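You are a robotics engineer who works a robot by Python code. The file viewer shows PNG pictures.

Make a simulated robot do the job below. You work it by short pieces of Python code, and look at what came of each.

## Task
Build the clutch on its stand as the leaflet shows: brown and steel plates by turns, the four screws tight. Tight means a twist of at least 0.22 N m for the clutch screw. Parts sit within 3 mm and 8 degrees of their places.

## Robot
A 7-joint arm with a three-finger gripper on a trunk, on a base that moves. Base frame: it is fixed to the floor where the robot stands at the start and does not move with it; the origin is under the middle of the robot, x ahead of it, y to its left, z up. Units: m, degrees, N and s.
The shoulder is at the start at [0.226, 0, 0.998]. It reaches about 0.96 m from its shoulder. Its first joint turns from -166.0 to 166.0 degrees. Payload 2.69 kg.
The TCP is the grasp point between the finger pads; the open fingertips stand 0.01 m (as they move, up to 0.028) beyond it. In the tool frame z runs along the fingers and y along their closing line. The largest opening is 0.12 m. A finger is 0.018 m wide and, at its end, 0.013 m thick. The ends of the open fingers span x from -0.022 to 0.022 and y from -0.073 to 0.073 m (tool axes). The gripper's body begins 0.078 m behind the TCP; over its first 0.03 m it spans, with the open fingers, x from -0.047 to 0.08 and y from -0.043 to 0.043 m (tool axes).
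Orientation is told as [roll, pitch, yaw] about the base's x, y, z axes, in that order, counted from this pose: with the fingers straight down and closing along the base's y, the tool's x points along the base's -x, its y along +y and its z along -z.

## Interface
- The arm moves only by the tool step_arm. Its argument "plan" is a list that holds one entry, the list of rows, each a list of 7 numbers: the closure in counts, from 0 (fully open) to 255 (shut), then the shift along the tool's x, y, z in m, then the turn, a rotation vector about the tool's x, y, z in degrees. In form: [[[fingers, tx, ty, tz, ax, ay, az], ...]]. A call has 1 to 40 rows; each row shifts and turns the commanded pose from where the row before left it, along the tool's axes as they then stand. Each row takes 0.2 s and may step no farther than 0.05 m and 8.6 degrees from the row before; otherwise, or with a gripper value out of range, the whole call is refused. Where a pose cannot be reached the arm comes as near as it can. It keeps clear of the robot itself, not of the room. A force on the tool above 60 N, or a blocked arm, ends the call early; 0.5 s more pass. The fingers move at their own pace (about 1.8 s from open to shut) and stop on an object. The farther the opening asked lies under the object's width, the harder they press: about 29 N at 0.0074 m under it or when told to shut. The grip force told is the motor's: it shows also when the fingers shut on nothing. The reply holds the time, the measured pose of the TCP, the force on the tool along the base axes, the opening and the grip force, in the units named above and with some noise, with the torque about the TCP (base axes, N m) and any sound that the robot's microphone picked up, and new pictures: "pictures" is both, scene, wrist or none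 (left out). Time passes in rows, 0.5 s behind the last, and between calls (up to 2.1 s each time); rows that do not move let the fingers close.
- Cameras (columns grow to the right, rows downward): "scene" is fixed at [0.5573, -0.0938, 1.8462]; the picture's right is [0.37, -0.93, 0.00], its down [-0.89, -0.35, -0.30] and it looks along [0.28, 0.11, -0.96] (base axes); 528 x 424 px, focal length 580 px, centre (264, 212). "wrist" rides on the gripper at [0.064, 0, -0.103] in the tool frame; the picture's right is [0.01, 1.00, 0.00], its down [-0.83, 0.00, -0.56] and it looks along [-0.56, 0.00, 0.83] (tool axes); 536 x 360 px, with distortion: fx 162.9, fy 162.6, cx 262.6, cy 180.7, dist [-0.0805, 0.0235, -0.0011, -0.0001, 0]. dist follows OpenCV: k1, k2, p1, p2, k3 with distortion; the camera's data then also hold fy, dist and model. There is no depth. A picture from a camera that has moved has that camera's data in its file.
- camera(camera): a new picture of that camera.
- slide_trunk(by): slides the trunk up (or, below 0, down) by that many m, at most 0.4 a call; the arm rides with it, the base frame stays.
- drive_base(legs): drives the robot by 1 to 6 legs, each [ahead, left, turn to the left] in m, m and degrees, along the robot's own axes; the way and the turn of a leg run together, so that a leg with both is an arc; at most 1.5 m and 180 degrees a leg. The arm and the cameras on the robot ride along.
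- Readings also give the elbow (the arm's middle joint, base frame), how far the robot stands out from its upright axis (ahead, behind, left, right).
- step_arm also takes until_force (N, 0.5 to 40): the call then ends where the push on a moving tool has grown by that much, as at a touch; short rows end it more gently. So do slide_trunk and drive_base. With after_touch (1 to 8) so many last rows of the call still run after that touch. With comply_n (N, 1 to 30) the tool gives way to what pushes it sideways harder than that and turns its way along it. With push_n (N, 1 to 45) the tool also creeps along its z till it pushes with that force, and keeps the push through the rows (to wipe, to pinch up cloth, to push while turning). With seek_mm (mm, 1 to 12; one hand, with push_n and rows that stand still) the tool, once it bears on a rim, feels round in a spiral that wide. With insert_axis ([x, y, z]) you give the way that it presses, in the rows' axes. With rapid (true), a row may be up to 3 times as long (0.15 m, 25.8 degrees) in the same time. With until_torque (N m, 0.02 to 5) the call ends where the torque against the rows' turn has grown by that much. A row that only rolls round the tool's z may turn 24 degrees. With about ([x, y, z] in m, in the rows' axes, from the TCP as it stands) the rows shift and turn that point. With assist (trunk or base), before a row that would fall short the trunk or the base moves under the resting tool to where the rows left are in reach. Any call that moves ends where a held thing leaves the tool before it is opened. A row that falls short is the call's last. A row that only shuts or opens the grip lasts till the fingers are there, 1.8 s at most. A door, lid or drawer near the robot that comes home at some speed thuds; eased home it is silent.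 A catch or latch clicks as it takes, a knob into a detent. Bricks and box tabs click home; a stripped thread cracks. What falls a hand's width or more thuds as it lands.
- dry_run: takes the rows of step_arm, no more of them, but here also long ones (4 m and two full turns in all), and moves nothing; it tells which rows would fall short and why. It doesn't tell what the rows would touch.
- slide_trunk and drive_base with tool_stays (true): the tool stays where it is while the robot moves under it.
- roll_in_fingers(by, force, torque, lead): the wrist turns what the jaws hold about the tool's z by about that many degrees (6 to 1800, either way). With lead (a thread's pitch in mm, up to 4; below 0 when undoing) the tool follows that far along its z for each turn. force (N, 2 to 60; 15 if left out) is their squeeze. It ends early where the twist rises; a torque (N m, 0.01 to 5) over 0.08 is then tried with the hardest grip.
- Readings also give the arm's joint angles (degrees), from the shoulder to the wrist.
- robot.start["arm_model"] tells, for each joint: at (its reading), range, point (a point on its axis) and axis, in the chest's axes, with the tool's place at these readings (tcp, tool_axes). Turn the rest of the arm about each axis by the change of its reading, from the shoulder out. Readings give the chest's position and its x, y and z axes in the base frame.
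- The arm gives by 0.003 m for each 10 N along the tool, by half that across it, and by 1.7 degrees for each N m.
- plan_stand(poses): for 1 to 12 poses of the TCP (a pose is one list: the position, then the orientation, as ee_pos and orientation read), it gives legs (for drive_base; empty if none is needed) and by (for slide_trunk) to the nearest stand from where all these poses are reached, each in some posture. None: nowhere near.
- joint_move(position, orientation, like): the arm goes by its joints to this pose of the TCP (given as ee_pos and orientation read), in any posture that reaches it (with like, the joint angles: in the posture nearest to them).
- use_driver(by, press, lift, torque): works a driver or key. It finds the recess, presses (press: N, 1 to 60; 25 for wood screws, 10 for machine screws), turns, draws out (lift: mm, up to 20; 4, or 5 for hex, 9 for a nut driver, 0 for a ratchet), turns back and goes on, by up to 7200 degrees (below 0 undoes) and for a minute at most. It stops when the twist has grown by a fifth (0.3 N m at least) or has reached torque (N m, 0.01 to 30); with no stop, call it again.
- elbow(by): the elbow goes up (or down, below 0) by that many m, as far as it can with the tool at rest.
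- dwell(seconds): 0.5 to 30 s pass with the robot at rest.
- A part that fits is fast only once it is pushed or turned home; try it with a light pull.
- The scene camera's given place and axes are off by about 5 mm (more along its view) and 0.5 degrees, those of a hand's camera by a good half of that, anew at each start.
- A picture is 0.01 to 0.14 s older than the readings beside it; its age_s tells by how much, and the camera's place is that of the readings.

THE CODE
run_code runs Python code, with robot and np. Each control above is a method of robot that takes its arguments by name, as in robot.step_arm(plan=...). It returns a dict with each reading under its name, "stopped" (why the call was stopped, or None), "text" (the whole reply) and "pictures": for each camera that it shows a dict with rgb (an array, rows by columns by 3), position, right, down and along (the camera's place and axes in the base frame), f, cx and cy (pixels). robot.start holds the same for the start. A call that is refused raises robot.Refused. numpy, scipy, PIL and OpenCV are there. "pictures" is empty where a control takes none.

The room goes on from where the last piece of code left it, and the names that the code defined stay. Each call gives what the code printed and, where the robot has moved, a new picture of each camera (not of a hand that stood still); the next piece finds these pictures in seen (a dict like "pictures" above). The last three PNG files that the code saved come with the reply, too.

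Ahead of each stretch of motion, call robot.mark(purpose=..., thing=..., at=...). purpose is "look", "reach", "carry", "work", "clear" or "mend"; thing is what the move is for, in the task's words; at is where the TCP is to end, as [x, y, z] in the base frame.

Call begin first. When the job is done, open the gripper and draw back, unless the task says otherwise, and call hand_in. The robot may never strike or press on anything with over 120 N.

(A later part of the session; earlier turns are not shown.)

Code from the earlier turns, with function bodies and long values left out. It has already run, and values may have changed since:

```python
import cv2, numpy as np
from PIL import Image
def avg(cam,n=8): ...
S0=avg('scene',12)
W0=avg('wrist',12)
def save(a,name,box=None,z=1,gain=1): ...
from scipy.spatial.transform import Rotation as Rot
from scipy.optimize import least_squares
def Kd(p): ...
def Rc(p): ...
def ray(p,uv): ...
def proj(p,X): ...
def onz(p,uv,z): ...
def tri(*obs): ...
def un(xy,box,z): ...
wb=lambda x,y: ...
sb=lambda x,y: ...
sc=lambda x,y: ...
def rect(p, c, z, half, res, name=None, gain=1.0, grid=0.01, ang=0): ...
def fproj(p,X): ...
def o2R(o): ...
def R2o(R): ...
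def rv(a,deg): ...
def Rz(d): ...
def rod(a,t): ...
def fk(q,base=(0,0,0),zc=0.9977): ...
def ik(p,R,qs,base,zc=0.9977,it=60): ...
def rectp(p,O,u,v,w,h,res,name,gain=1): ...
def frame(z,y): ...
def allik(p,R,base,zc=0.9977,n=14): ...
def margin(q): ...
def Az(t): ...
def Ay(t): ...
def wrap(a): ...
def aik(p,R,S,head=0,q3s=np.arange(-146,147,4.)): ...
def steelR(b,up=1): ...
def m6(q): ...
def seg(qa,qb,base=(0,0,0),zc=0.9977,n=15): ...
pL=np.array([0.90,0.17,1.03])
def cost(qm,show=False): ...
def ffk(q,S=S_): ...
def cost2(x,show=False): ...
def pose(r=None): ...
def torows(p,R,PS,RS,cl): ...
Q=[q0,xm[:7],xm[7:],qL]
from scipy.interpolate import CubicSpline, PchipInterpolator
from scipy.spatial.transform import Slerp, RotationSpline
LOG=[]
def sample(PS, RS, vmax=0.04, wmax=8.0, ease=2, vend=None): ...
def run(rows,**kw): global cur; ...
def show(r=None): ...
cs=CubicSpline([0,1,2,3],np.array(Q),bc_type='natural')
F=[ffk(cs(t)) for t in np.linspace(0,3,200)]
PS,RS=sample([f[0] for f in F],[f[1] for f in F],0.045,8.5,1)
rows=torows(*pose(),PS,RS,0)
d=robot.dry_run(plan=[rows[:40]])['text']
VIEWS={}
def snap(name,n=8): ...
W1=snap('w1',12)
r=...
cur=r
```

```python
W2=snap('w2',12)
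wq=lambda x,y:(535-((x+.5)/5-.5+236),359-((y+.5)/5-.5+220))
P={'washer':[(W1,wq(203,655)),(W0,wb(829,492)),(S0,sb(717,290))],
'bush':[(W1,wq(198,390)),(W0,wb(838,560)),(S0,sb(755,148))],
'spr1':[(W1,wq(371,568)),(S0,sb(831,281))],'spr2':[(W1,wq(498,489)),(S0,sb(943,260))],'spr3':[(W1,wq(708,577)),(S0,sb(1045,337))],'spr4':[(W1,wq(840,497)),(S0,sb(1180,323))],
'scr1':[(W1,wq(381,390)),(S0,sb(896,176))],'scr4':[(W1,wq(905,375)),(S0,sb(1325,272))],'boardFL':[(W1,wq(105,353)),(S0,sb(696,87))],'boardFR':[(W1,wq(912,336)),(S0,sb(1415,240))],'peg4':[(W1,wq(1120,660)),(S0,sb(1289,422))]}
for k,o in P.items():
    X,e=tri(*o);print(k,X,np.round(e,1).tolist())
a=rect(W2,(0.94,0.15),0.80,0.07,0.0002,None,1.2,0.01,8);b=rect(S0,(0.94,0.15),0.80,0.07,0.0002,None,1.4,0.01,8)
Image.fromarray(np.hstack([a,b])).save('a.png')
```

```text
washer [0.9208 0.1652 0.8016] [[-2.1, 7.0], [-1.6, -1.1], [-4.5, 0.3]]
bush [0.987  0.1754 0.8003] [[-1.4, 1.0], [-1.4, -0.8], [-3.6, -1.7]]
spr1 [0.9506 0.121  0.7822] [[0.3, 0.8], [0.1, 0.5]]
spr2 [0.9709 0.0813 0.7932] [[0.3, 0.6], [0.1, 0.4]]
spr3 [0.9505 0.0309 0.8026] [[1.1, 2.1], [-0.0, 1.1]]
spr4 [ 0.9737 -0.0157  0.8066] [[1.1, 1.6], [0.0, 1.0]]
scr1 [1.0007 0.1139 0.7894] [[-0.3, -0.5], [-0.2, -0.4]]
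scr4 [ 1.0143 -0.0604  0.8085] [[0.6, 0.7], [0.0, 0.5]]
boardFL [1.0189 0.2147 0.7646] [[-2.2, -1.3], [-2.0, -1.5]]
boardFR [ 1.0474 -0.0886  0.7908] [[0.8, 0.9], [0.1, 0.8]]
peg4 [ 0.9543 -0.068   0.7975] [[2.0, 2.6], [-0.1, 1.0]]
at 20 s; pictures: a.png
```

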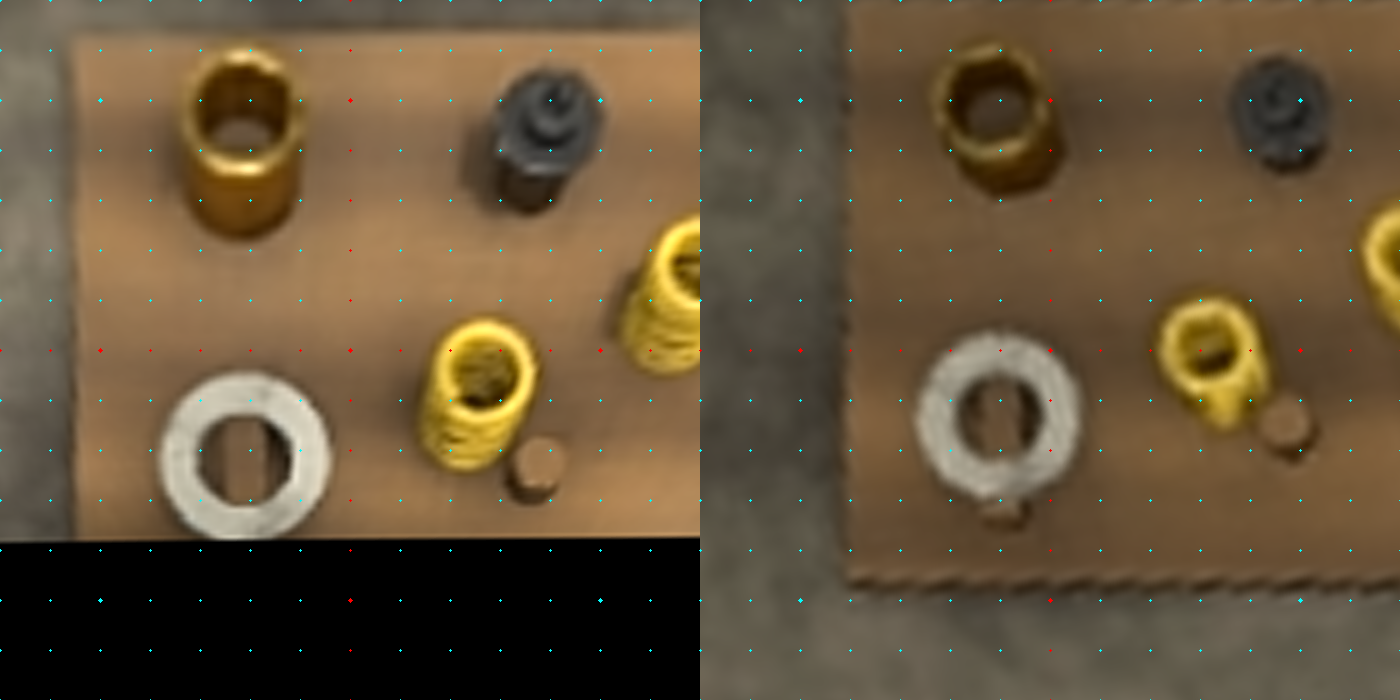

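```python
def dense(WP,r=0.03):
    # WP: list of (p,R); corners are rounded by quadratic blends
    P=[np.array(w[0],float) for w in WP];R=[w[1] for w in WP];n=len(WP)
    def at(i,t): 
        return P[i]+(P[i+1]-P[i])*t,R[i]@Rot.from_rotvec(Rot.from_matrix(R[i].T@R[i+1]).as_rotvec()*t).as_matrix()
    def mix(a,b,t): return a[0]+(b[0]-a[0])*t,a[1]@Rot.from_rotvec(Rot.from_matrix(a[1].T@b[1]).as_rotvec()*t).as_matrix()
    Ls=[max(np.linalg.norm(P[i+1]-P[i]),1e-6) for i in range(n-1)]
    rs=np.broadcast_to(r,max(n-2,0));out=[]
    for i in range(n-1):
        t0=0 if i==0 else min(0.5,rs[i-1]/Ls[i]);t1=1 if i==n-2 else 1-min(0.5,rs[i]/Ls[i])
        out+=[at(i,t) for t in np.linspace(t0,t1,20)]
        if i<n-2:
            a=at(i,t1);b=(P[i+1],R[i+1]);c=at(i+1,min(0.5,rs[i]/Ls[i+1]))
            out+=[mix(mix(a,b,t),mix(b,c,t),t) for t in np.linspace(0,1,12)[1:-1]]
    return [o[0] for o in out],[o[1] for o in out]
grip=0
def plan(WP,cl=None,v=0.04,w=8.0,ease=2,r=0.03,start=None,clfrom=0):
    st=start or pose();PS,RS=sample(*dense([st]+list(WP),r),v,w,ease)
    c=np.full(len(PS),float(grip if cl is None else cl));c[:int(clfrom*len(PS))]=grip
    return torows(*st,PS,RS,c)
def go(WP,cl=None,v=0.04,w=8.0,ease=2,r=0.03,clfrom=0,check=True,tail=0,**kw):
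    global grip
    rows=plan(WP,cl,v,w,ease,r,clfrom=clfrom)
    if check:
        d=robot.dry_run(plan=[rows[:40]])['text']
        if not d.startswith('every'): raise RuntimeError(d)
    if cl is not None: grip=cl
    rows+=[[float(grip),0,0,0,0,0,0]]*tail
    run(rows,**kw);show();return cur
def D(yaw): return o2R([0,0,yaw])
robot.mark(purpose='reach',thing='washer',at=[0.922,0.168,0.82])
go([(np.array([0.915,0.168,0.885]),D(35))],cl=155)
W3=snap('w3')
save(W3['f32'],'a.png',(130,60,400,280),5)
```

```text
t 22.2 p [0.9162, 0.1654, 0.8855] o [0.0, 0.0, 34.9] F [-0.2, 0.5, 0.8] T [0.0, -0.02, -0.03] open 0.0475 gf 0.0 
  q [-82.5, 97.0, 79.6, 89.3, 82.9, 100.4, 137.1] elbow [0.561, 0.1797, 1.0514] trunk [-0.578, 0.036] {"joints allow a turn about the tool's z of": [30.0, -280.0]}
at 22 s; pictures: scene, wrist, a.png
```

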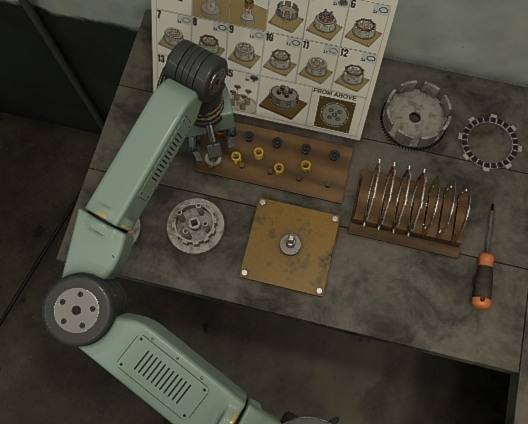

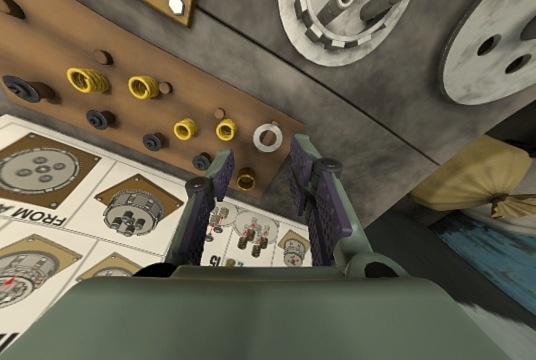

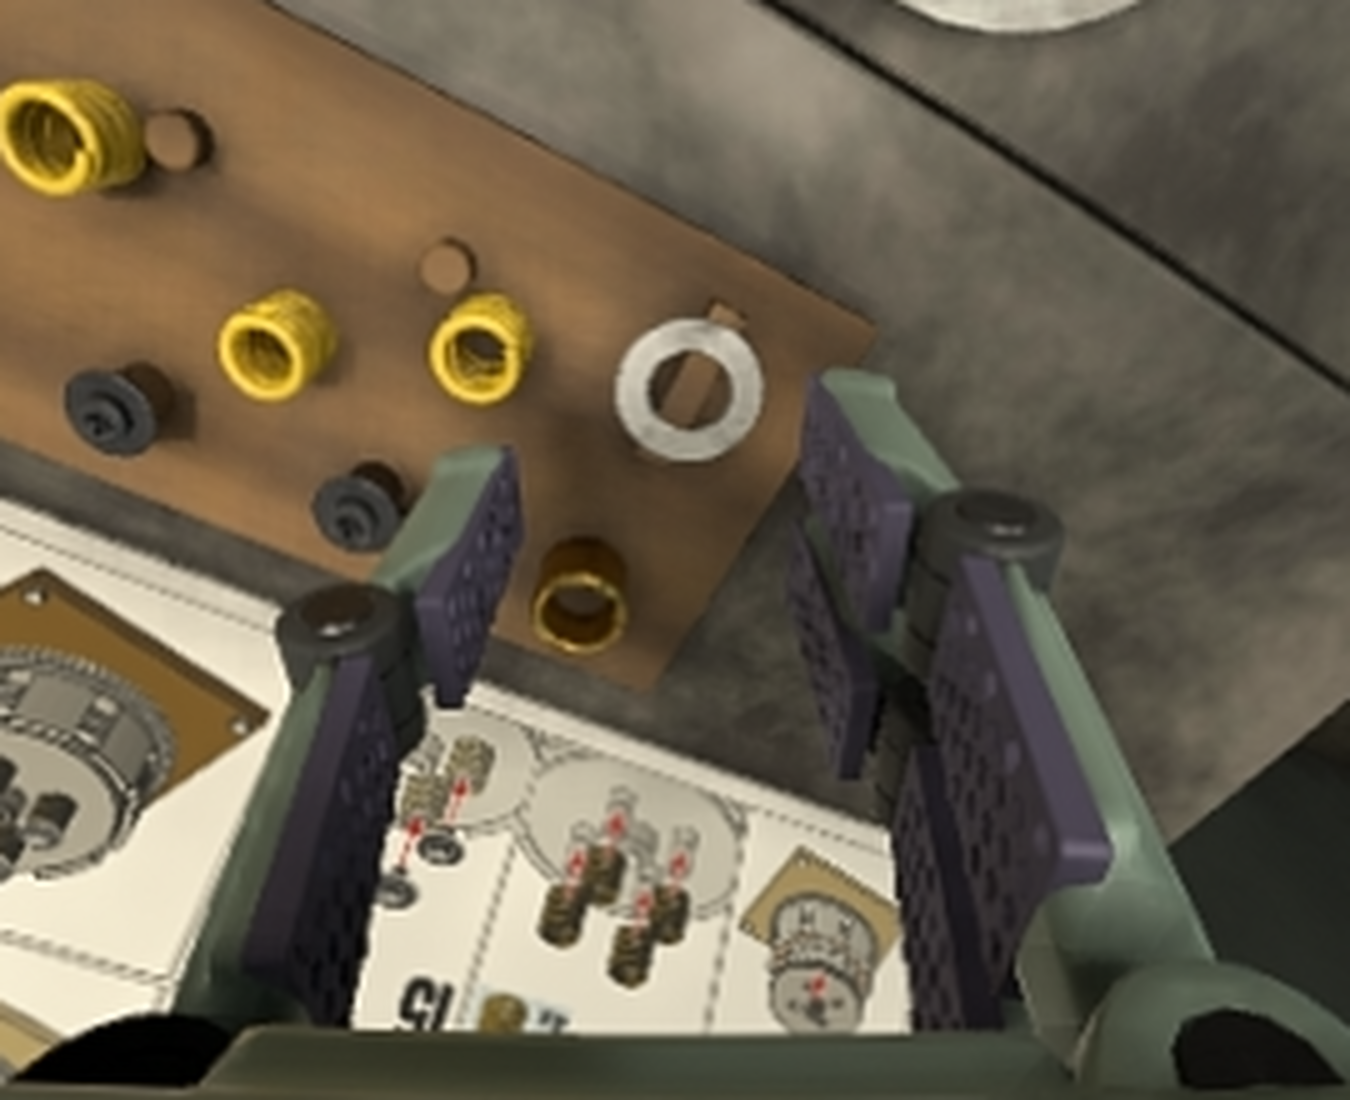

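```python
def savet(a,name,box,z,gain=1,gamma=1,marks=None):
    # crop with pixel ticks
    im=cv2.resize(np.asarray(a,np.float32)[box[1]:box[3],box[0]:box[2]],None,fx=z,fy=z,interpolation=cv2.INTER_CUBIC)
    im=(np.clip(im*gain/255,0,1)**gamma*255).astype(np.uint8).copy()
    for u in range((box[0]+9)//10*10,box[2],10):
        x=int((u-box[0]+.5)*z);cv2.line(im,(x,0),(x,8),(255,0,0),1);cv2.putText(im,str(u),(x-14,22),0,0.45,(255,0,0),1)
    for v in range((box[1]+9)//10*10,box[3],10):
        y=int((v-box[1]+.5)*z);cv2.line(im,(0,y),(8,y),(255,0,0),1);cv2.putText(im,str(v),(10,y+4),0,0.45,(255,0,0),1)
    if marks is not None:
        for m in marks:
            for u,v in np.atleast_2d(m):
                if np.isfinite(u) and abs(u)<2000 and abs(v)<2000: cv2.circle(im,(int(((u-box[0]+.5)*z-.5)*4),int(((v-box[1]+.5)*z-.5)*4)),4,(0,255,0),-1,cv2.LINE_AA,2)
    if name: Image.fromarray(im).save(name)
    return im
Image.fromarray(np.hstack([savet(W0['f32'],None,(120,130,195,240),9,1,0.6),savet(W0['f32'],None,(325,130,400,240),9,1,0.6)])).save('a.png')
savet(W3['f32'],'b.png',(190,120,350,230),9,1,0.6)
p,R=W3['ee'];print(R.T@(W3['position']-p),R.T@Rc(W3))
```

```text
[ 0.0632 -0.0006 -0.1033] [[ 0.0045 -0.8308 -0.5565]
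 [ 1.      0.0049  0.0007]
 [ 0.0022 -0.5565  0.8308]]
at 22 s; pictures: a.png, b.png
```

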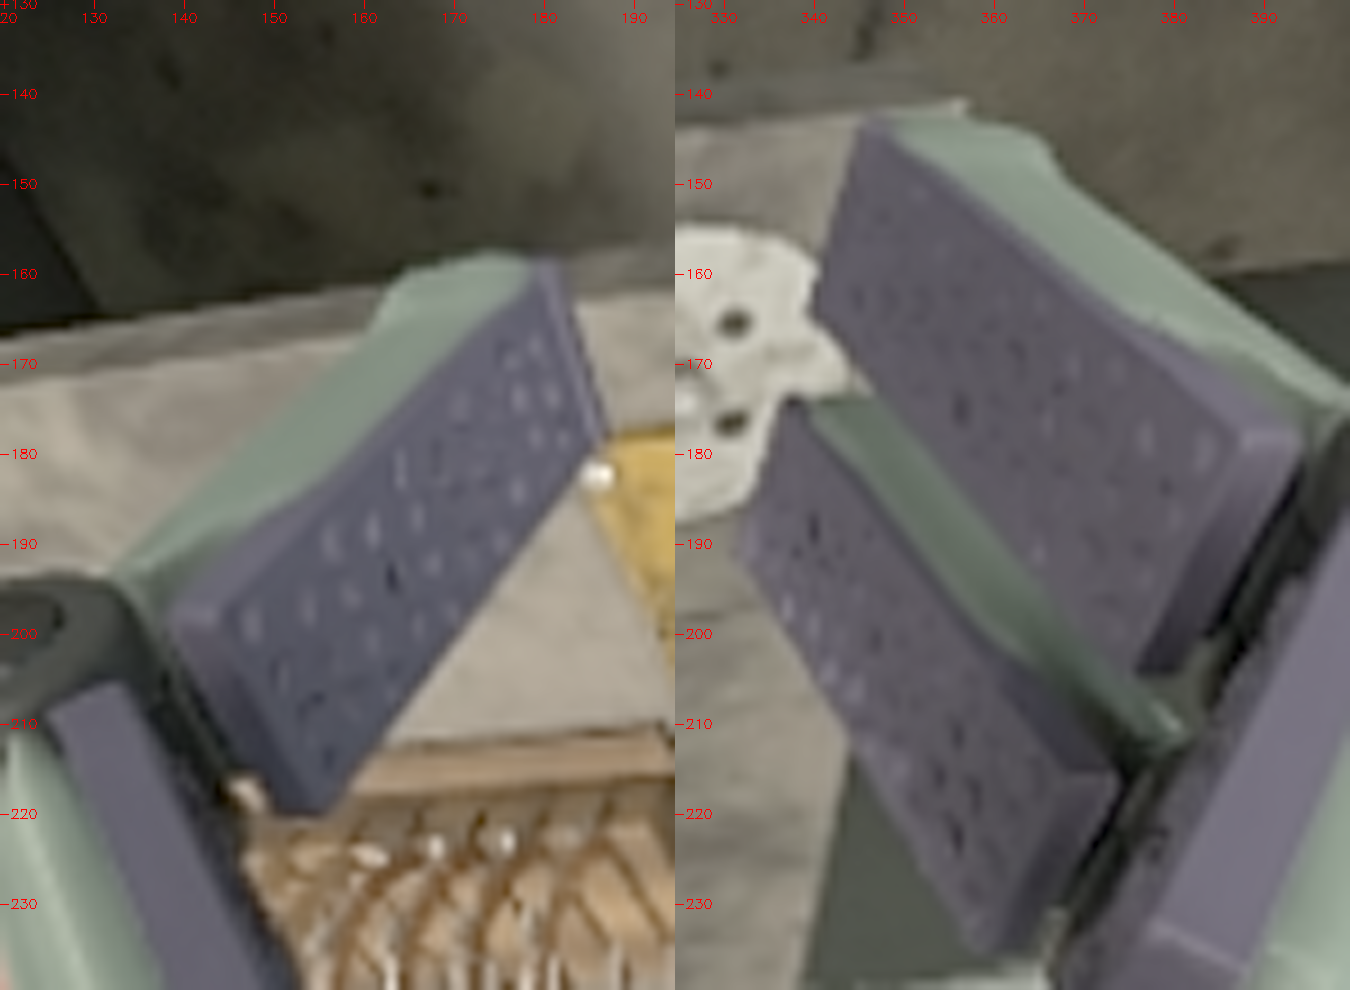

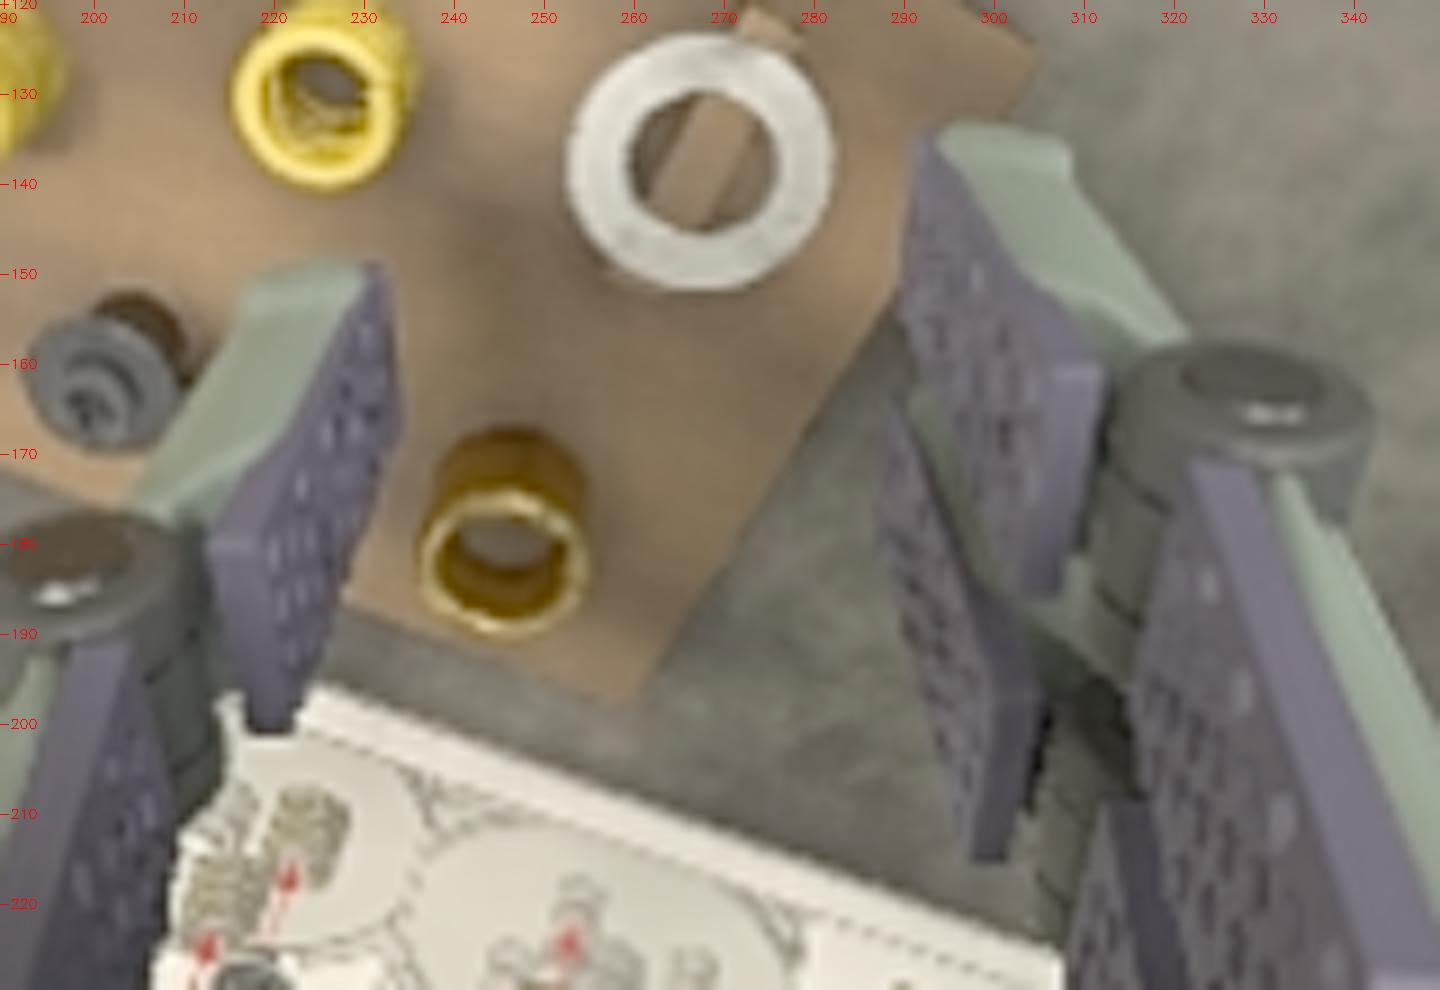

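```python
MC0=np.array([0.0635,-0.0005,-0.1035]);MR0=Rc({'right':[0.0051,1,0.0002],'down':[-0.8305,0.0044,-0.557],'along':[-0.557,0.0027,0.8305]})
def mkcam(p,pos,R):
    q=dict(p);q['position']=np.array(pos);q['right'],q['down'],q['along']=R[:,0],R[:,1],R[:,2];return q
TC=mkcam(W0,MC0,MR0)
pads=[(0.1199,-1,0.009,0,(182.4,158.2)),(0.1199,-1,-0.009,0,(187.3,177.1)),(0.1199,-1,0.009,1,(142.3,198.4)),(0.1199,-1,-0.009,1,(155.3,220.4)),
(0.1199,1,0.022,0,(345.3,142.6)),(0.1199,1,0.004,0,(339.3,164.5)),(0.1199,1,-0.004,0,(336.5,173.7)),(0.1199,1,-0.022,0,(331.5,191.2)),(0.1199,1,0.022,1,(387.8,177.8)),(0.1199,1,0.004,1,(375.9,204.5)),(0.1199,1,-0.022,1,(358.9,235.6)),
(0.0475,-1,0.009,0,(232.3,148.6)),(0.0475,-1,-0.009,0,(234.7,165.6)),(0.0475,-1,0.009,1,(217.3,180.1)),(0.0475,-1,-0.009,1,(222.4,201.2)),(0.0475,1,0.022,0,(291.7,133.9)),(0.0475,1,0.004,0,(289.2,153.4)),(0.0475,1,-0.022,0,(286.7,177.3)),(0.0475,1,0.022,1,(306.7,160.4)),(0.0475,1,0.004,1,(303.3,185.9)),(0.0475,1,-0.004,1,(300.3,196.2)),(0.0475,1,-0.022,1,(297.5,215.4))]
for o,sg,x,b,uv in pads:
    v=ray(TC,uv);X=MC0+v*(sg*o/2-MC0[1])/v[1];X2=MC0+v*(x-MC0[0])/v[0];print(o,sg,x,b,X,X2)
```

```text
0.1199 -1 0.009 0 [ 0.0109 -0.0599  0.0045] [ 0.009  -0.0621  0.0084]
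0.1199 -1 -0.009 0 [-0.0053 -0.06    0.0037] [-0.009  -0.0631  0.0095]
0.1199 -1 0.009 1 [ 0.0126 -0.06   -0.044 ] [ 0.009  -0.0642 -0.0398]
0.1199 -1 -0.009 1 [-0.004  -0.06   -0.0433] [-0.009  -0.0644 -0.0388]
0.1199 1 0.022 0 [0.0223 0.06   0.0082] [0.022  0.0604 0.0091]
0.1199 1 0.004 0 [0.0044 0.06   0.0078] [0.004  0.0604 0.0087]
0.1199 1 -0.004 0 [-0.0041  0.06    0.008 ] [-0.004   0.0599  0.0078]
0.1199 1 -0.022 0 [-0.0217  0.06    0.0075] [-0.022   0.0601  0.0079]
0.1199 1 0.022 1 [ 0.0231  0.06   -0.0404] [ 0.022   0.0616 -0.0387]
0.1199 1 0.004 1 [ 0.0069  0.06   -0.0414] [ 0.004   0.063  -0.0383]
0.1199 1 -0.022 1 [-0.0193  0.06   -0.0412] [-0.022   0.0619 -0.0392]
0.0475 -1 0.009 0 [ 0.0141 -0.0237  0.0146] [ 0.009  -0.0262  0.0269]
0.0475 -1 -0.009 0 [-0.0024 -0.0238  0.0176] [-0.009  -0.0261  0.0296]
0.0475 -1 0.009 1 [ 0.0169 -0.0238 -0.0337] [ 0.009  -0.0277 -0.0218]
0.0475 -1 -0.009 1 [ 0.0005 -0.0238 -0.0314] [-0.009  -0.0273 -0.0205]
0.0475 1 0.022 0 [0.0214 0.0238 0.029 ] [0.022  0.0234 0.0272]
0.0475 1 0.004 0 [0.0027 0.0238 0.0316] [0.004  0.0232 0.0287]
0.0475 1 -0.022 0 [-0.0232  0.0238  0.0319] [-0.022   0.0234  0.0301]
0.0475 1 0.022 1 [ 0.0237  0.0238 -0.024 ] [ 0.022   0.0248 -0.0207]
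0.0475 1 0.004 1 [ 0.0079  0.0238 -0.0259] [ 0.004   0.0254 -0.0205]
0.0475 1 -0.004 1 [-0.0019  0.0238 -0.0236] [-0.004   0.0245 -0.0209]
0.0475 1 -0.022 1 [-0.0176  0.0238 -0.025 ] [-0.022   0.0251 -0.0208]
at 22 s; pictures: none, as the robot has not moved
```

```python
w3=lambda x,y:un((x,y),(130,60),5);w3b=lambda x,y:un((x,y),(190,120),9);wl=lambda x,y:(535-((x+.5)/6-.5+186),359-((y+.5)/6-.5+125))
S0['ee']=None;VIEWS['s0']=S0
OBS={'bNL':{'w0':wb(549,220),'s0':sb(872,862)},'bNR':{'w0':wb(279,257),'s0':sb(1246,953)},'bFL':{'w0':wb(614,429),'s0':sb(962,511)},'bFR':{'w0':wb(377,454),'s0':sb(1325,592)},
'washer':{'w0':wb(829,492),'s0':sb(717,290),'w3':w3b(700,163),'w1':wq(203,650)},'h1':{'w0':wb(1070,168),'s0':sb(241,691)},'h2':{'w0':wb(1149,156),'s0':sb(145,675)},'h3':{'w0':wb(1071,234),'s0':sb(265,598)},'h4':{'w0':wb(1147,222),'s0':sb(170,580)},
'postF':{'w0':wb(802,398),'s0':sb(643,527)},'postL':{'w0':wb(862,357),'s0':sb(546,562)},'boardNL':{'w0':wb(880,436),'s0':sb(620,350),'w3':w3b(1040,70)},'boardNR':{'w0':wb(394,484),'s0':sb(1357,518)},
'leafBL':{'w0':wb(1086,568),'s0':un((68,476),(140,0),5),'w1':wl(38,935)},'leafBR':{'w0':wb(446,623),'s0':un((1101,702),(140,0),5),'w1':wq(888,287)},
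'bush':{'w1':wq(198,398),'s0':sb(755,146),'w3':w3b(504,564)},'spr1':{'w1':wq(371,568),'s0':sb(831,281),'w3':w3b(314,104)},'spr2':{'w1':wq(498,489),'s0':sb(943,260),'w3':w3(264,354)},'spr3':{'w1':wq(708,577),'s0':sb(1045,337),'w3':w3(48,138)},
'scr1':{'w1':wq(381,390),'s0':sb(896,176),'w3':w3b(90,405)},'boardFL':{'w1':wq(105,353),'s0':sb(696,87),'w3':w3b(630,707)},'boardFR':{'w1':wq(912,336),'s0':sb(1415,240)},
'peg1':{'w1':wq(428,652),'s0':sb(860,325),'w3':w3(446,266)},'peg2':{'w1':wq(652,649),'s0':sb(1001,356),'w3':w3(172,141)},'peg4':{'w1':wq(1120,660),'s0':sb(1289,422)}}
def rvm(v): return Rot.from_rotvec(v).as_matrix()
def camof(v,m,sc_,mode):
    if v['ee'] is None: return mkcam(v,v['position']+sc_[:3],Rc(v)@rvm(sc_[3:]))
    if mode=='ee':
        p,R=v['ee'];return mkcam(v,p+R@(MC0+m[:3]),R@MR0@rvm(m[3:]))
    Rt=Rc(v)@MR0.T;return mkcam(v,v['position']+Rt@m[:3],Rc(v)@rvm(m[3:]))
names=list(OBS)
def ba(mode,usepads=True):
    X0=np.array([tri(*[(VIEWS[k],uv) for k,uv in OBS[n].items()])[0] for n in names])
    def res(x):
        m,sc_=x[:6],x[6:12];X=x[16:].reshape(-1,3);C={k:camof(v,m,sc_,mode) for k,v in VIEWS.items()}
        e=[fproj(C[k],X[i])[0]-uv for i,n in enumerate(names) for k,uv in OBS[n].items()]
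        e=[np.ravel(e)/0.4,m[:3]/0.002,m[3:]/0.004,sc_[:3]/0.005,sc_[3:]/0.009]
        if usepads:
            T=mkcam(W0,MC0+m[:3],MR0@rvm(m[3:]))
            e.append(np.ravel([fproj(T,[xx,sg*(o/2+x[14]+b*x[15]),(x[12] if o>0.1 else x[13])-b*0.048])[0]-uv for o,sg,xx,b,uv in pads])/0.6)
        return np.concatenate(e)
    s=least_squares(res,np.r_[np.zeros(12),0.009,0.028,0,0,X0.ravel()],loss='soft_l1',x_scale=0.001)
    print(mode,s.cost,'mount',s.x[:3]*1e3,np.degrees(s.x[3:6]),'scene',s.x[6:9]*1e3,np.degrees(s.x[9:12]),'tip',s.x[12:16]);return s
for mode in('cam','ee'): s_=ba(mode,False);s_=ba(mode)
PT=dict(zip(names,s_.x[16:].reshape(-1,3)))
for n in names: print(n,PT[n])
```

```text
cam 17.253615436912288 mount [-1.6315  0.8221  3.2162] [ 0.0307 -0.0983  0.0566] scene [-0.1845  1.3953 -1.7034] [-0.1118 -0.7349 -0.4499] tip [0.0154 0.0182 0.0086 0.0008]
cam 34.80421582838273 mount [-0.7456  1.7472  3.2676] [ 0.0517 -0.212  -0.0474] scene [-0.1749  1.7186 -2.2639] [-0.1537 -0.7371 -0.4344] tip [0.0113 0.0298 0.0009 0.0015]
ee 18.074792720541335 mount [-1.1931  1.6199  0.8371] [-0.1272  0.0199  0.1793] scene [-0.8556  1.3554 -0.5483] [-0.0879 -0.8194 -0.3624] tip [-0.3076  0.3391  0.0432 -0.159 ]
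ee 34.949408404453706 mount [-0.3585  1.4299  1.3965] [-0.1083 -0.0667  0.084 ] scene [-1.055   1.2537 -0.4017] [-0.1261 -0.777  -0.3626] tip [0.0093 0.028  0.0009 0.0015]
bNL [0.7275 0.0282 0.8097]
bNR [ 0.7471 -0.1085  0.812 ]
bFL [0.8639 0.0487 0.8098]
bFR [ 0.8845 -0.0886  0.8109]
washer [0.9098 0.1685 0.8146]
h1 [0.7005 0.2718 0.8042]
h2 [0.6922 0.3067 0.807 ]
h3 [0.7358 0.2785 0.8065]
h4 [0.7288 0.3149 0.8063]
postF [0.8036 0.1481 0.8491]
postL [0.7788 0.1755 0.8476]
boardNL [0.8783 0.1992 0.8007]
boardNR [ 0.9198 -0.0895  0.8008]
leafBL [0.9945 0.3385 0.8017]
leafBR [ 1.0531 -0.0797  0.806 ]
bush [0.9665 0.1767 0.8252]
spr1 [0.9254 0.1271 0.8275]
spr2 [0.9493 0.0911 0.8264]
spr3 [0.9341 0.0437 0.8266]
scr1 [0.9749 0.1211 0.8266]
boardFL [0.9861 0.2108 0.8133]
boardFR [ 1.0307 -0.0726  0.808 ]
peg1 [0.9174 0.1129 0.8134]
peg2 [0.926  0.0577 0.8131]
peg4 [ 0.9428 -0.0526  0.8137]
at 22 s; pictures: none, as the robot has not moved
```

```python
MM=s_.x[:6].copy();SS=s_.x[6:12].copy()
def C(v): 
    if isinstance(v,str): v=VIEWS[v]
    return camof(v,MM,SS,'ee')
def TCam(v): return mkcam(v,MC0+MM[:3],MR0@rvm(MM[3:]))
c3=C('w3')
pts=[w3b(567,165),w3b(835,160),w3b(700,33),w3b(700,293)]
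for z in(0.8146,): 
    X=np.array([onz(c3,u,z) for u in pts]);print(X,np.linalg.norm(X[0]-X[1]),np.linalg.norm(X[2]-X[3]))
rib=np.array([onz(c3,w3b(*u),0.8125) for u in[(752,8),(803,45)]]);print(rib)
wc=PT['washer']
for yaw in (40,45,50,55):
    R=D(yaw);print(yaw,'rib',((rib-wc)@R)[:,:2].round(4).tolist(),'spring',((PT['spr1']-wc)@R)[:2],'peg',((PT['peg1']-wc)@R)[:2])
rect(c3,wc[:2],0.8135,0.05,0.0001,'a.png',1.1,0.01,50)
```

```text
[[0.9193 0.1555 0.8146]
 [0.9001 0.1817 0.8146]
 [0.8972 0.1594 0.8146]
 [0.9237 0.1786 0.8146]] 0.03251405516840159 0.03271068973074919
[[0.8918 0.163  0.8125]
 [0.8918 0.1705 0.8125]]
40 rib [[0.0173, 0.0074], [0.0125, 0.0131]] spring [ 0.0147 -0.0418] peg [ 0.0299 -0.0475]
45 rib [[0.0166, 0.0088], [0.0113, 0.0142]] spring [ 0.0183 -0.0403] peg [ 0.0339 -0.0447]
50 rib [[0.0157, 0.0103], [0.0101, 0.0151]] spring [ 0.0217 -0.0386] peg [ 0.0377 -0.0416]
55 rib [[0.0148, 0.0116], [0.0087, 0.0159]] spring [ 0.025  -0.0365] peg [ 0.0412 -0.0381]
at 22 s; pictures: a.png
```

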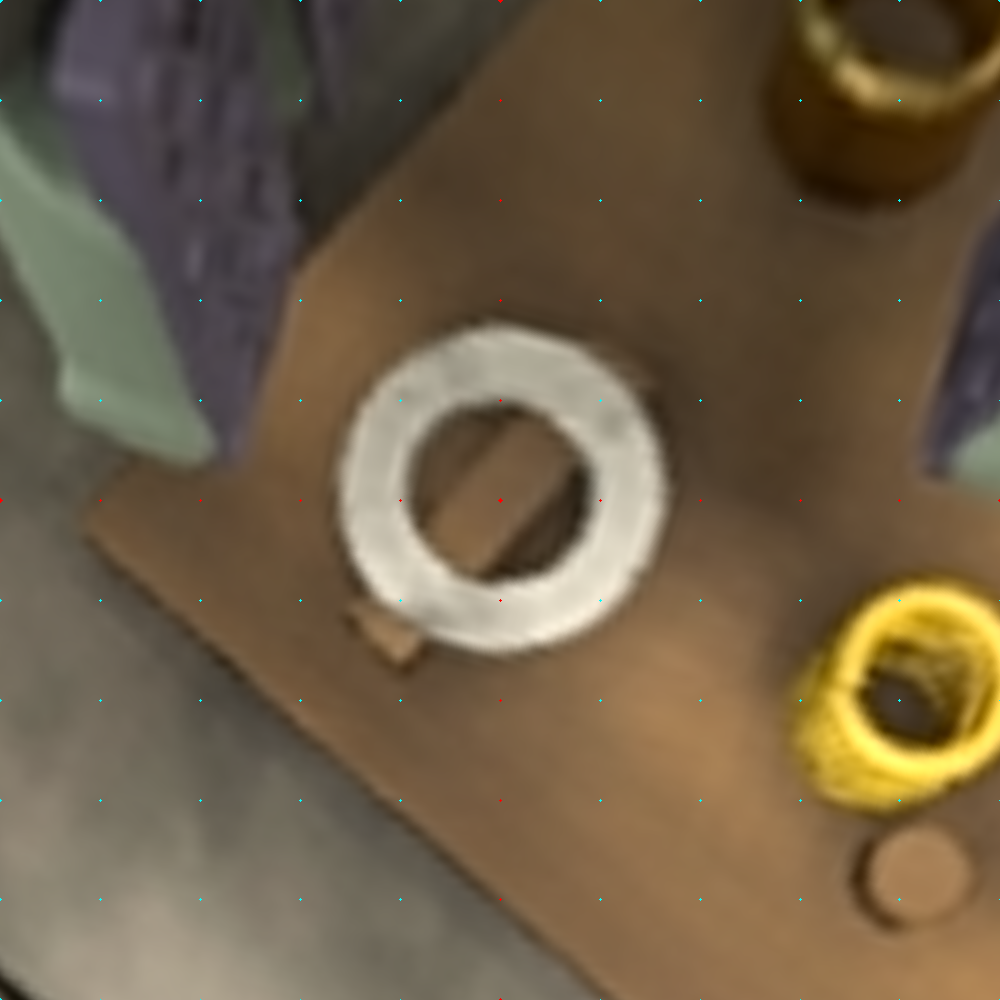

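```python
def cnt(o): return float(np.clip(round(255*(1-o/0.1203)),0,255))
R=D(49);wc=np.array([0.9101,0.1688,0.839])-0.0015*R[:,0]
robot.mark(purpose='reach',thing='washer',at=wc.tolist())
go([(wc+[0,0,0.022],R),(wc,R)],cl=cnt(0.041),v=0.012,r=0.008)
W4=snap('w4')
def padmarks(o,tip=0.028):
    return np.array([[x,sg*o/2,z] for sg,xs in((-1,(0.009,-0.009)),(1,(0.022,0.004,-0.004,-0.022))) for x in xs for z in (tip,)])
def circ(c,r,n=36,R=np.eye(3)):
    t=np.linspace(0,2*np.pi,n,endpoint=False);return np.array(c)+np.stack([r*np.cos(t),r*np.sin(t),0*t],1)@R.T
savet(W4['f32'],'a.png',(190,110,340,220),9,1,0.8,[fproj(TCam(W4),padmarks(cur['opening'])),fproj(C(W4),circ([0.9101,0.1688,0.8146],0.0162))])
```

```text
t 23.9 p [0.9111, 0.1708, 0.8402] o [0.0, 0.0, 49.3] F [0.1, 0.5, -0.4] T [0.01, -0.02, 0.02] open 0.0405 gf 0.1 
  q [-84.1, 94.1, 83.2, 91.5, 85.7, 96.7, 122.9] elbow [0.5527, 0.1868, 1.0323] trunk [-0.578, 0.036] {"joints allow a turn about the tool's z of": [40.0, -300.0]}
at 24 s; pictures: scene, wrist, a.png
```

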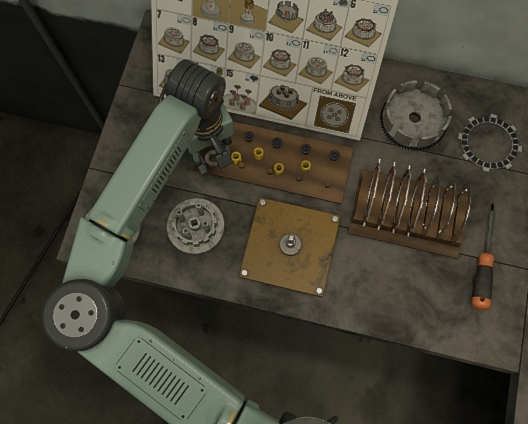

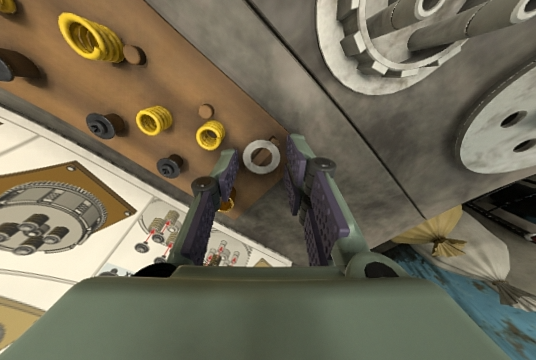

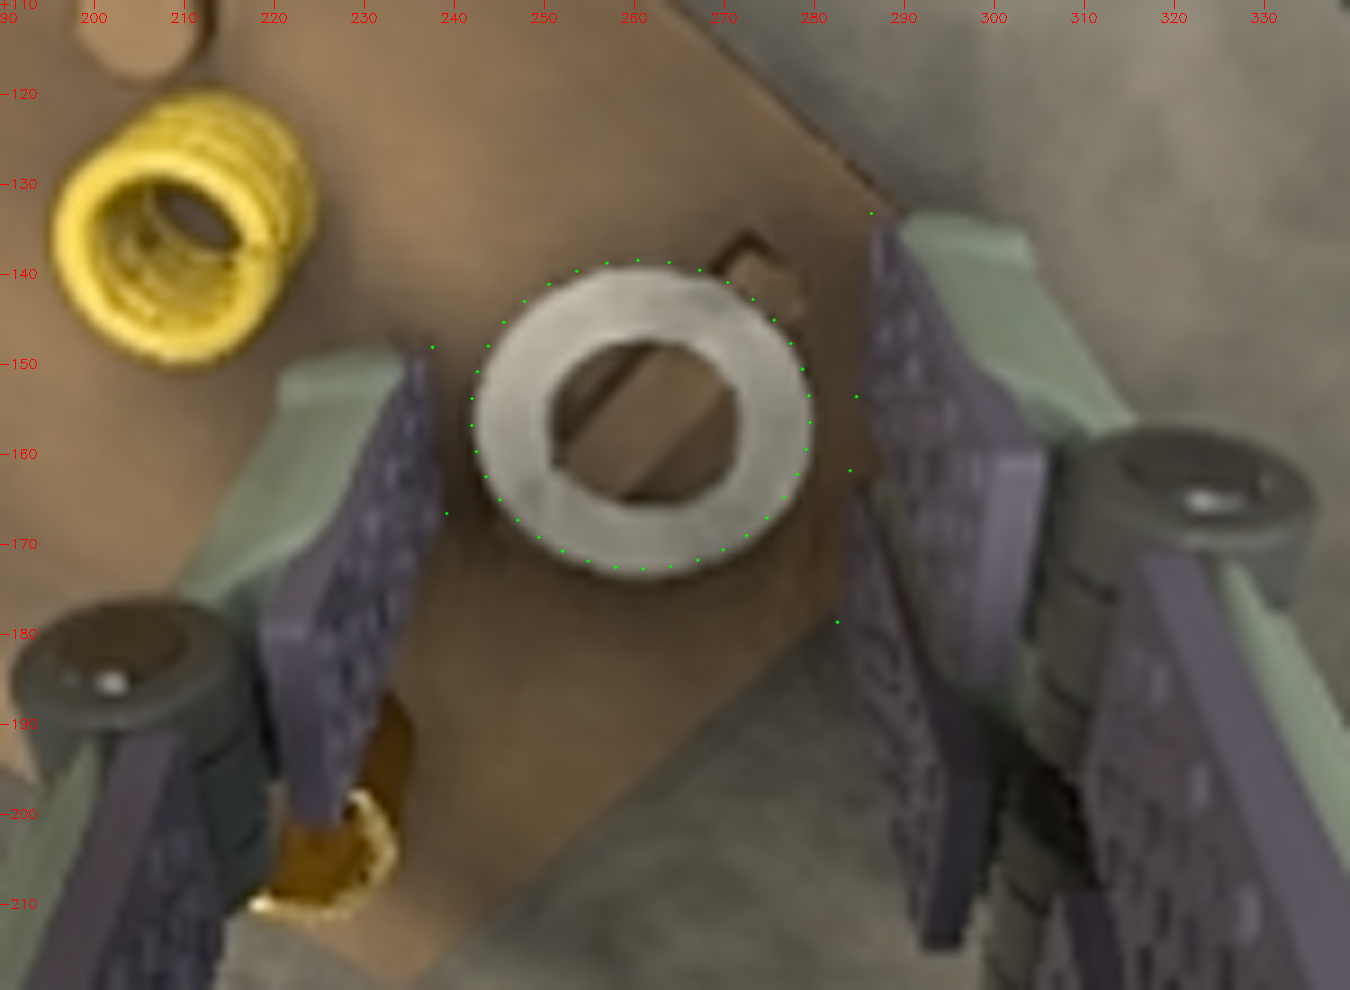

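```python
def rel(d,cl=None,n=1,rot=(0,0,0),tail=0,**kw):
    # small move d (base axes), in n rows
    global grip
    if cl is not None: grip=cl
    p,R=pose();rows=[[float(grip)]+(R.T@np.array(d,float)/n).tolist()+(R.T@np.array(rot,float)/n).tolist()]*n+[[float(grip),0,0,0,0,0,0]]*tail
    run(rows,**kw);show();return cur
def setgrip(c,tail=1):
    global grip
    grip=c;run([[float(c),0,0,0,0,0,0]]*tail);show()
p,R=pose()
rows=[[grip]+(R.T@np.array([0,-0.0008,-0.0017])).tolist()+[0,0,0],[cnt(0.027),0,0,0,0,0,0]];grip=cnt(0.027);run(rows);show()
if cur['gripper_force']>3 and cur['opening']>0.028:
    SH=np.mean([PT[k] for k in('bNL','bNR','bFL','bFR')],0);print(SH)
    robot.mark(purpose='carry',thing='washer',at=[SH[0],SH[1],0.85])
    p,R=pose()
    go([(p+[0,0,0.085],R),(np.array([SH[0],SH[1],0.925]),D(30)),(np.array([SH[0],SH[1],0.912]),D(30))],r=[0.04,0.006])
    W5=snap('w5');savet(W5['f32'],'a.png',(160,40,370,210),6,1,0.9)
```

```text
t 25.0 p [0.9095, 0.17, 0.8375] o [0.0, 0.0, 49.3] F [-0.4, 0.6, -0.4] T [0.05, -0.01, 0.0] open 0.0318 gf 14.1 
  q [-84.3, 94.0, 83.3, 91.8, 85.8, 96.5, 122.8] elbow [0.5527, 0.1849, 1.0295] trunk [-0.578, 0.036] {"joints allow a turn about the tool's z of": [40.0, -300.0]}
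[ 0.8057 -0.03    0.8106]
t 27.4 p [0.8057, -0.0307, 0.9126] o [0.1, -0.1, 29.7] F [0.0, 0.1, 0.7] T [-0.03, 0.0, 0.0] open 0.0318 gf 14.1 
  q [-89.7, 103.6, 70.9, 127.4, 67.6, 96.4, 109.1] elbow [0.5159, 0.1795, 1.0954] trunk [-0.578, 0.036] {"joints allow a turn about the tool's z of": [70.0, -50.0]}
at 27 s; pictures: scene, wrist, a.png
```

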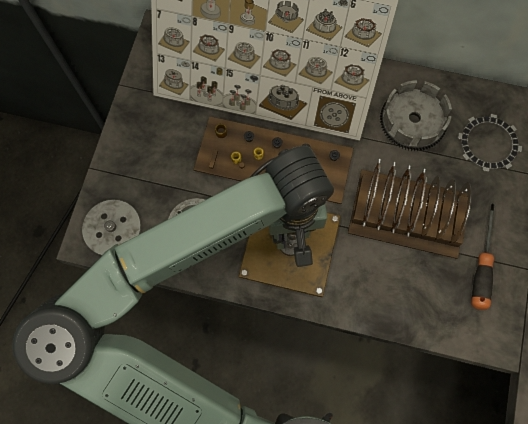

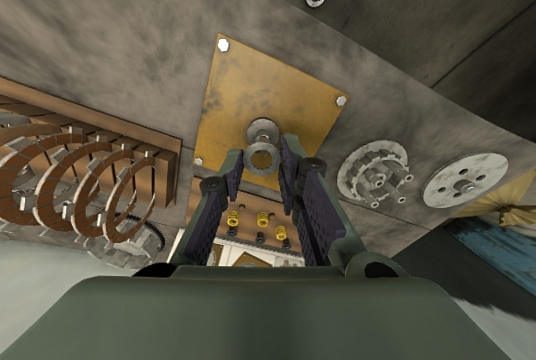

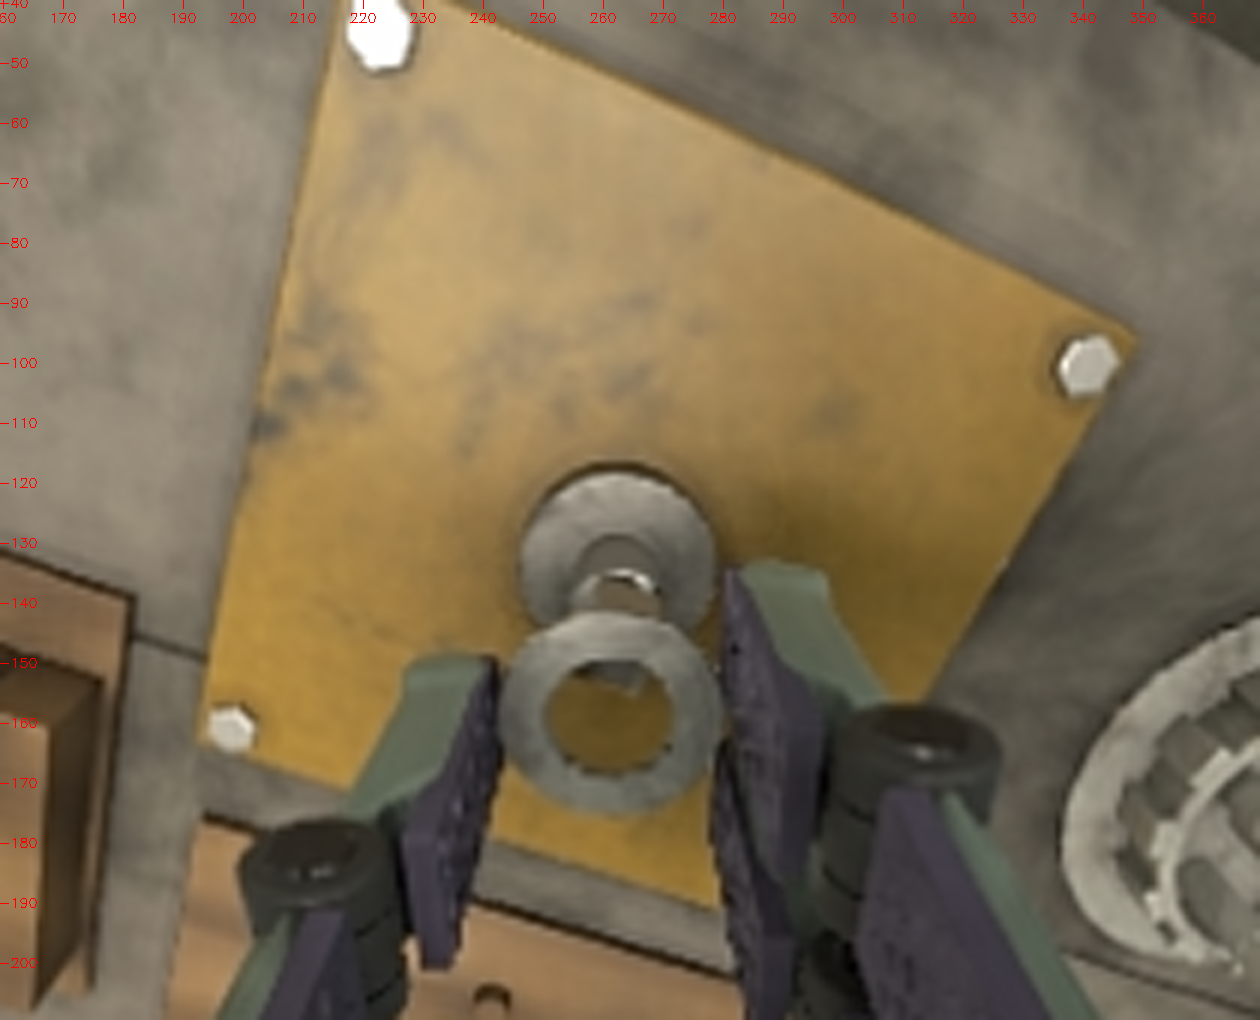

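```python
from scipy.ndimage import map_coordinates, gaussian_filter
def edgefind(img,uv,nrm,rng=2.0,w=None,pol=0):
    # strongest edge along the normals; w: colour weights; pol: +1 brighter outward, -1 darker outward, 0 any colour change
    t=np.arange(-rng-0.5,rng+0.51,0.125);X=uv[:,None,:]+t[None,:,None]*nrm[:,None,:];tg=np.stack([-nrm[:,1],nrm[:,0]],1)
    pr=0
    for k in(-0.7,0,0.7):
        Y=X+k*tg[:,None,:];pr=pr+np.stack([map_coordinates(img[...,c],[Y[...,1],Y[...,0]],order=3,mode='nearest',prefilter=False) for c in range(3)],-1)/3
    g=pr[:,8:]-pr[:,:-8];tt=t[4:-4]
    if pol==0 and w is None: m=np.linalg.norm(g,axis=-1)/np.sqrt(3)
    else:
        m=g@(np.ones(3)/3 if w is None else np.array(w));m=np.abs(m) if pol==0 else m*pol
    i=m.argmax(1);ok=(i>0)&(i<len(tt)-1);i=np.clip(i,1,len(tt)-2);a=np.arange(len(i))
    y0,y1,y2=m[a,i-1],m[a,i],m[a,i+1];d=tt[i]+0.125*0.5*(y0-y2)/np.minimum(y0-2*y1+y2,-1e-6)
    return uv+d[:,None]*nrm,np.where(ok,y1,0)
from scipy.ndimage import spline_filter
def spl(v):
    if 'spl' not in v: v['spl']=np.stack([spline_filter(v['f32'][...,c].astype(float),3) for c in range(3)],-1)
    return v['spl']
def fitm(model,x0,free,its=(2.5,1.5,1.0),thr=6,prior=None,verbose=True):
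    # model(x) -> list of dict(v=view,cam=cam,P=points,T=tangents or P2, opts)
    x=np.array(x0,float);free=np.array(free)
    for rng_ in its:
        E=[]
        for g in model(x):
            uv=fproj(g['cam'],g['P']);u2=fproj(g['cam'],g['P']+1e-4*g['T']);un_=fproj(g['cam'],g['P']+1e-4*g['N'])
            tg=u2-uv;tg/=np.linalg.norm(tg,axis=1)[:,None];n=np.stack([-tg[:,1],tg[:,0]],1);n*=np.sign(((un_-uv)*n).sum(1))[:,None]
            e,s=edgefind(spl(g['v']),uv,n,rng_,g.get('w'),g.get('pol',0))
            h,w_=g['v']['f32'].shape[:2];ok=(s>g.get('thr',thr))&(uv[:,0]>3)&(uv[:,0]<w_-4)&(uv[:,1]>3)&(uv[:,1]<h-4)
            if 'mask' in g: ok&=g['mask'][np.clip(uv[:,1].round().astype(int),0,h-1),np.clip(uv[:,0].round().astype(int),0,w_-1)]
            E.append((e,n,ok))
        def res(y):
            xx=x.copy();xx[free]=y
            r=[((fproj(g['cam'],g['P'])-e)*n).sum(1)[ok] for g,(e,n,ok) in zip(model(xx),E)]
            if prior: r.append(prior(xx))
            return np.concatenate(r)
        s=least_squares(res,x[free],loss='cauchy',f_scale=0.3,x_scale=0.001,diff_step=None);x[free]=s.x
    global LASTE;LASTE=E
    if verbose:
        r=s.fun;sd=np.sqrt(np.diag(np.linalg.pinv(s.jac.T@s.jac)))*0.3
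        print('fit',x,'n',[int(e[2].sum()) for e in E],'med',np.median(np.abs(r)).round(2),'sd',sd*1e3)
    return x
def arc(v,cam,c,r,a=(0,360),n=60,R=np.eye(3),**kw):
    t=np.radians(np.linspace(a[0],a[1],n,endpoint=False)) if len(a)==2 else np.radians(a)
    N=np.stack([np.cos(t),np.sin(t),0*t],1)@R.T;T=np.stack([-np.sin(t),np.cos(t),0*t],1)@R.T
    return dict(v=v,cam=cam,P=np.array(c)+r*N,T=T,N=N,**kw)
def line(v,cam,a,b,N,n=20,**kw):
    a=np.array(a);b=np.array(b);t=np.linspace(0,1,n)[:,None];T=(b-a)/np.linalg.norm(b-a)
    return dict(v=v,cam=cam,P=a+(b-a)*t,T=np.tile(T,(n,1)),N=np.tile(N,(n,1)),**kw)
def marks(G): return [fproj(g['cam'],g['P']) for g in G]
T5=TCam(W5);c5=C(W5)
mw=lambda x:[arc(W5,T5,x[:3],x[3]),arc(W5,T5,x[:3],x[4])]
xw=fitm(mw,[-0.001,0,0.0225,0.0162,0.0088],[0,1,2,4])
def stand(x,vs):
    G=[];R=Rz(x[3]*1000)
    for v in vs:
        cam=C(v)
        for k in range(4):
            Rk=R@Rz(90*k);n=Rk[:,0];t=Rk[:,1];c=np.array(x[:3])+n*x[4]
            G.append(line(v,cam,c-t*0.06,c+t*0.06,n,25,w=[.5,0,-.5],pol=-1,thr=3))
    return G
xs=fitm(lambda x:stand(x,[W5,W0,S0]),[SH[0],SH[1],0.807,0.0083,0.0785],[0,1,2,3,4],its=(3,2,1))
mc=lambda x:[arc(W5,c5,x[:3],x[3],(110,310)),arc(S0,C(S0),x[:3],x[3]),arc(W0,C(W0),x[:3],x[3],(110,310))]
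xc=fitm(mc,[xs[0],xs[1],0.818,0.0203],[0,1,2,3])
savet(W5['f32'],'a.png',(180,30,360,210),6,1,0.9,marks(mw(xw))+marks(stand(xs,[W5]))+marks(mc(xc)[:1]))
```

```text
fit [-0.0001 -0.0001  0.0244  0.0162  0.0096] n [58, 59] med 0.19 sd [0.2234 0.0641 0.4354 0.0704]
fit [ 0.8057 -0.0299  0.8075  0.0083  0.0782] n [18, 15, 25, 23, 25, 25, 25, 25, 25, 25, 25, 24] med 0.18 sd [0.0834 0.073  0.3211 0.0796 0.0779]
fit [ 0.8055 -0.0295  0.8198  0.0193] n [60, 60, 59] med 0.17 sd [0.1436 0.1099 0.4671 0.0834]
at 27 s; pictures: a.png
```

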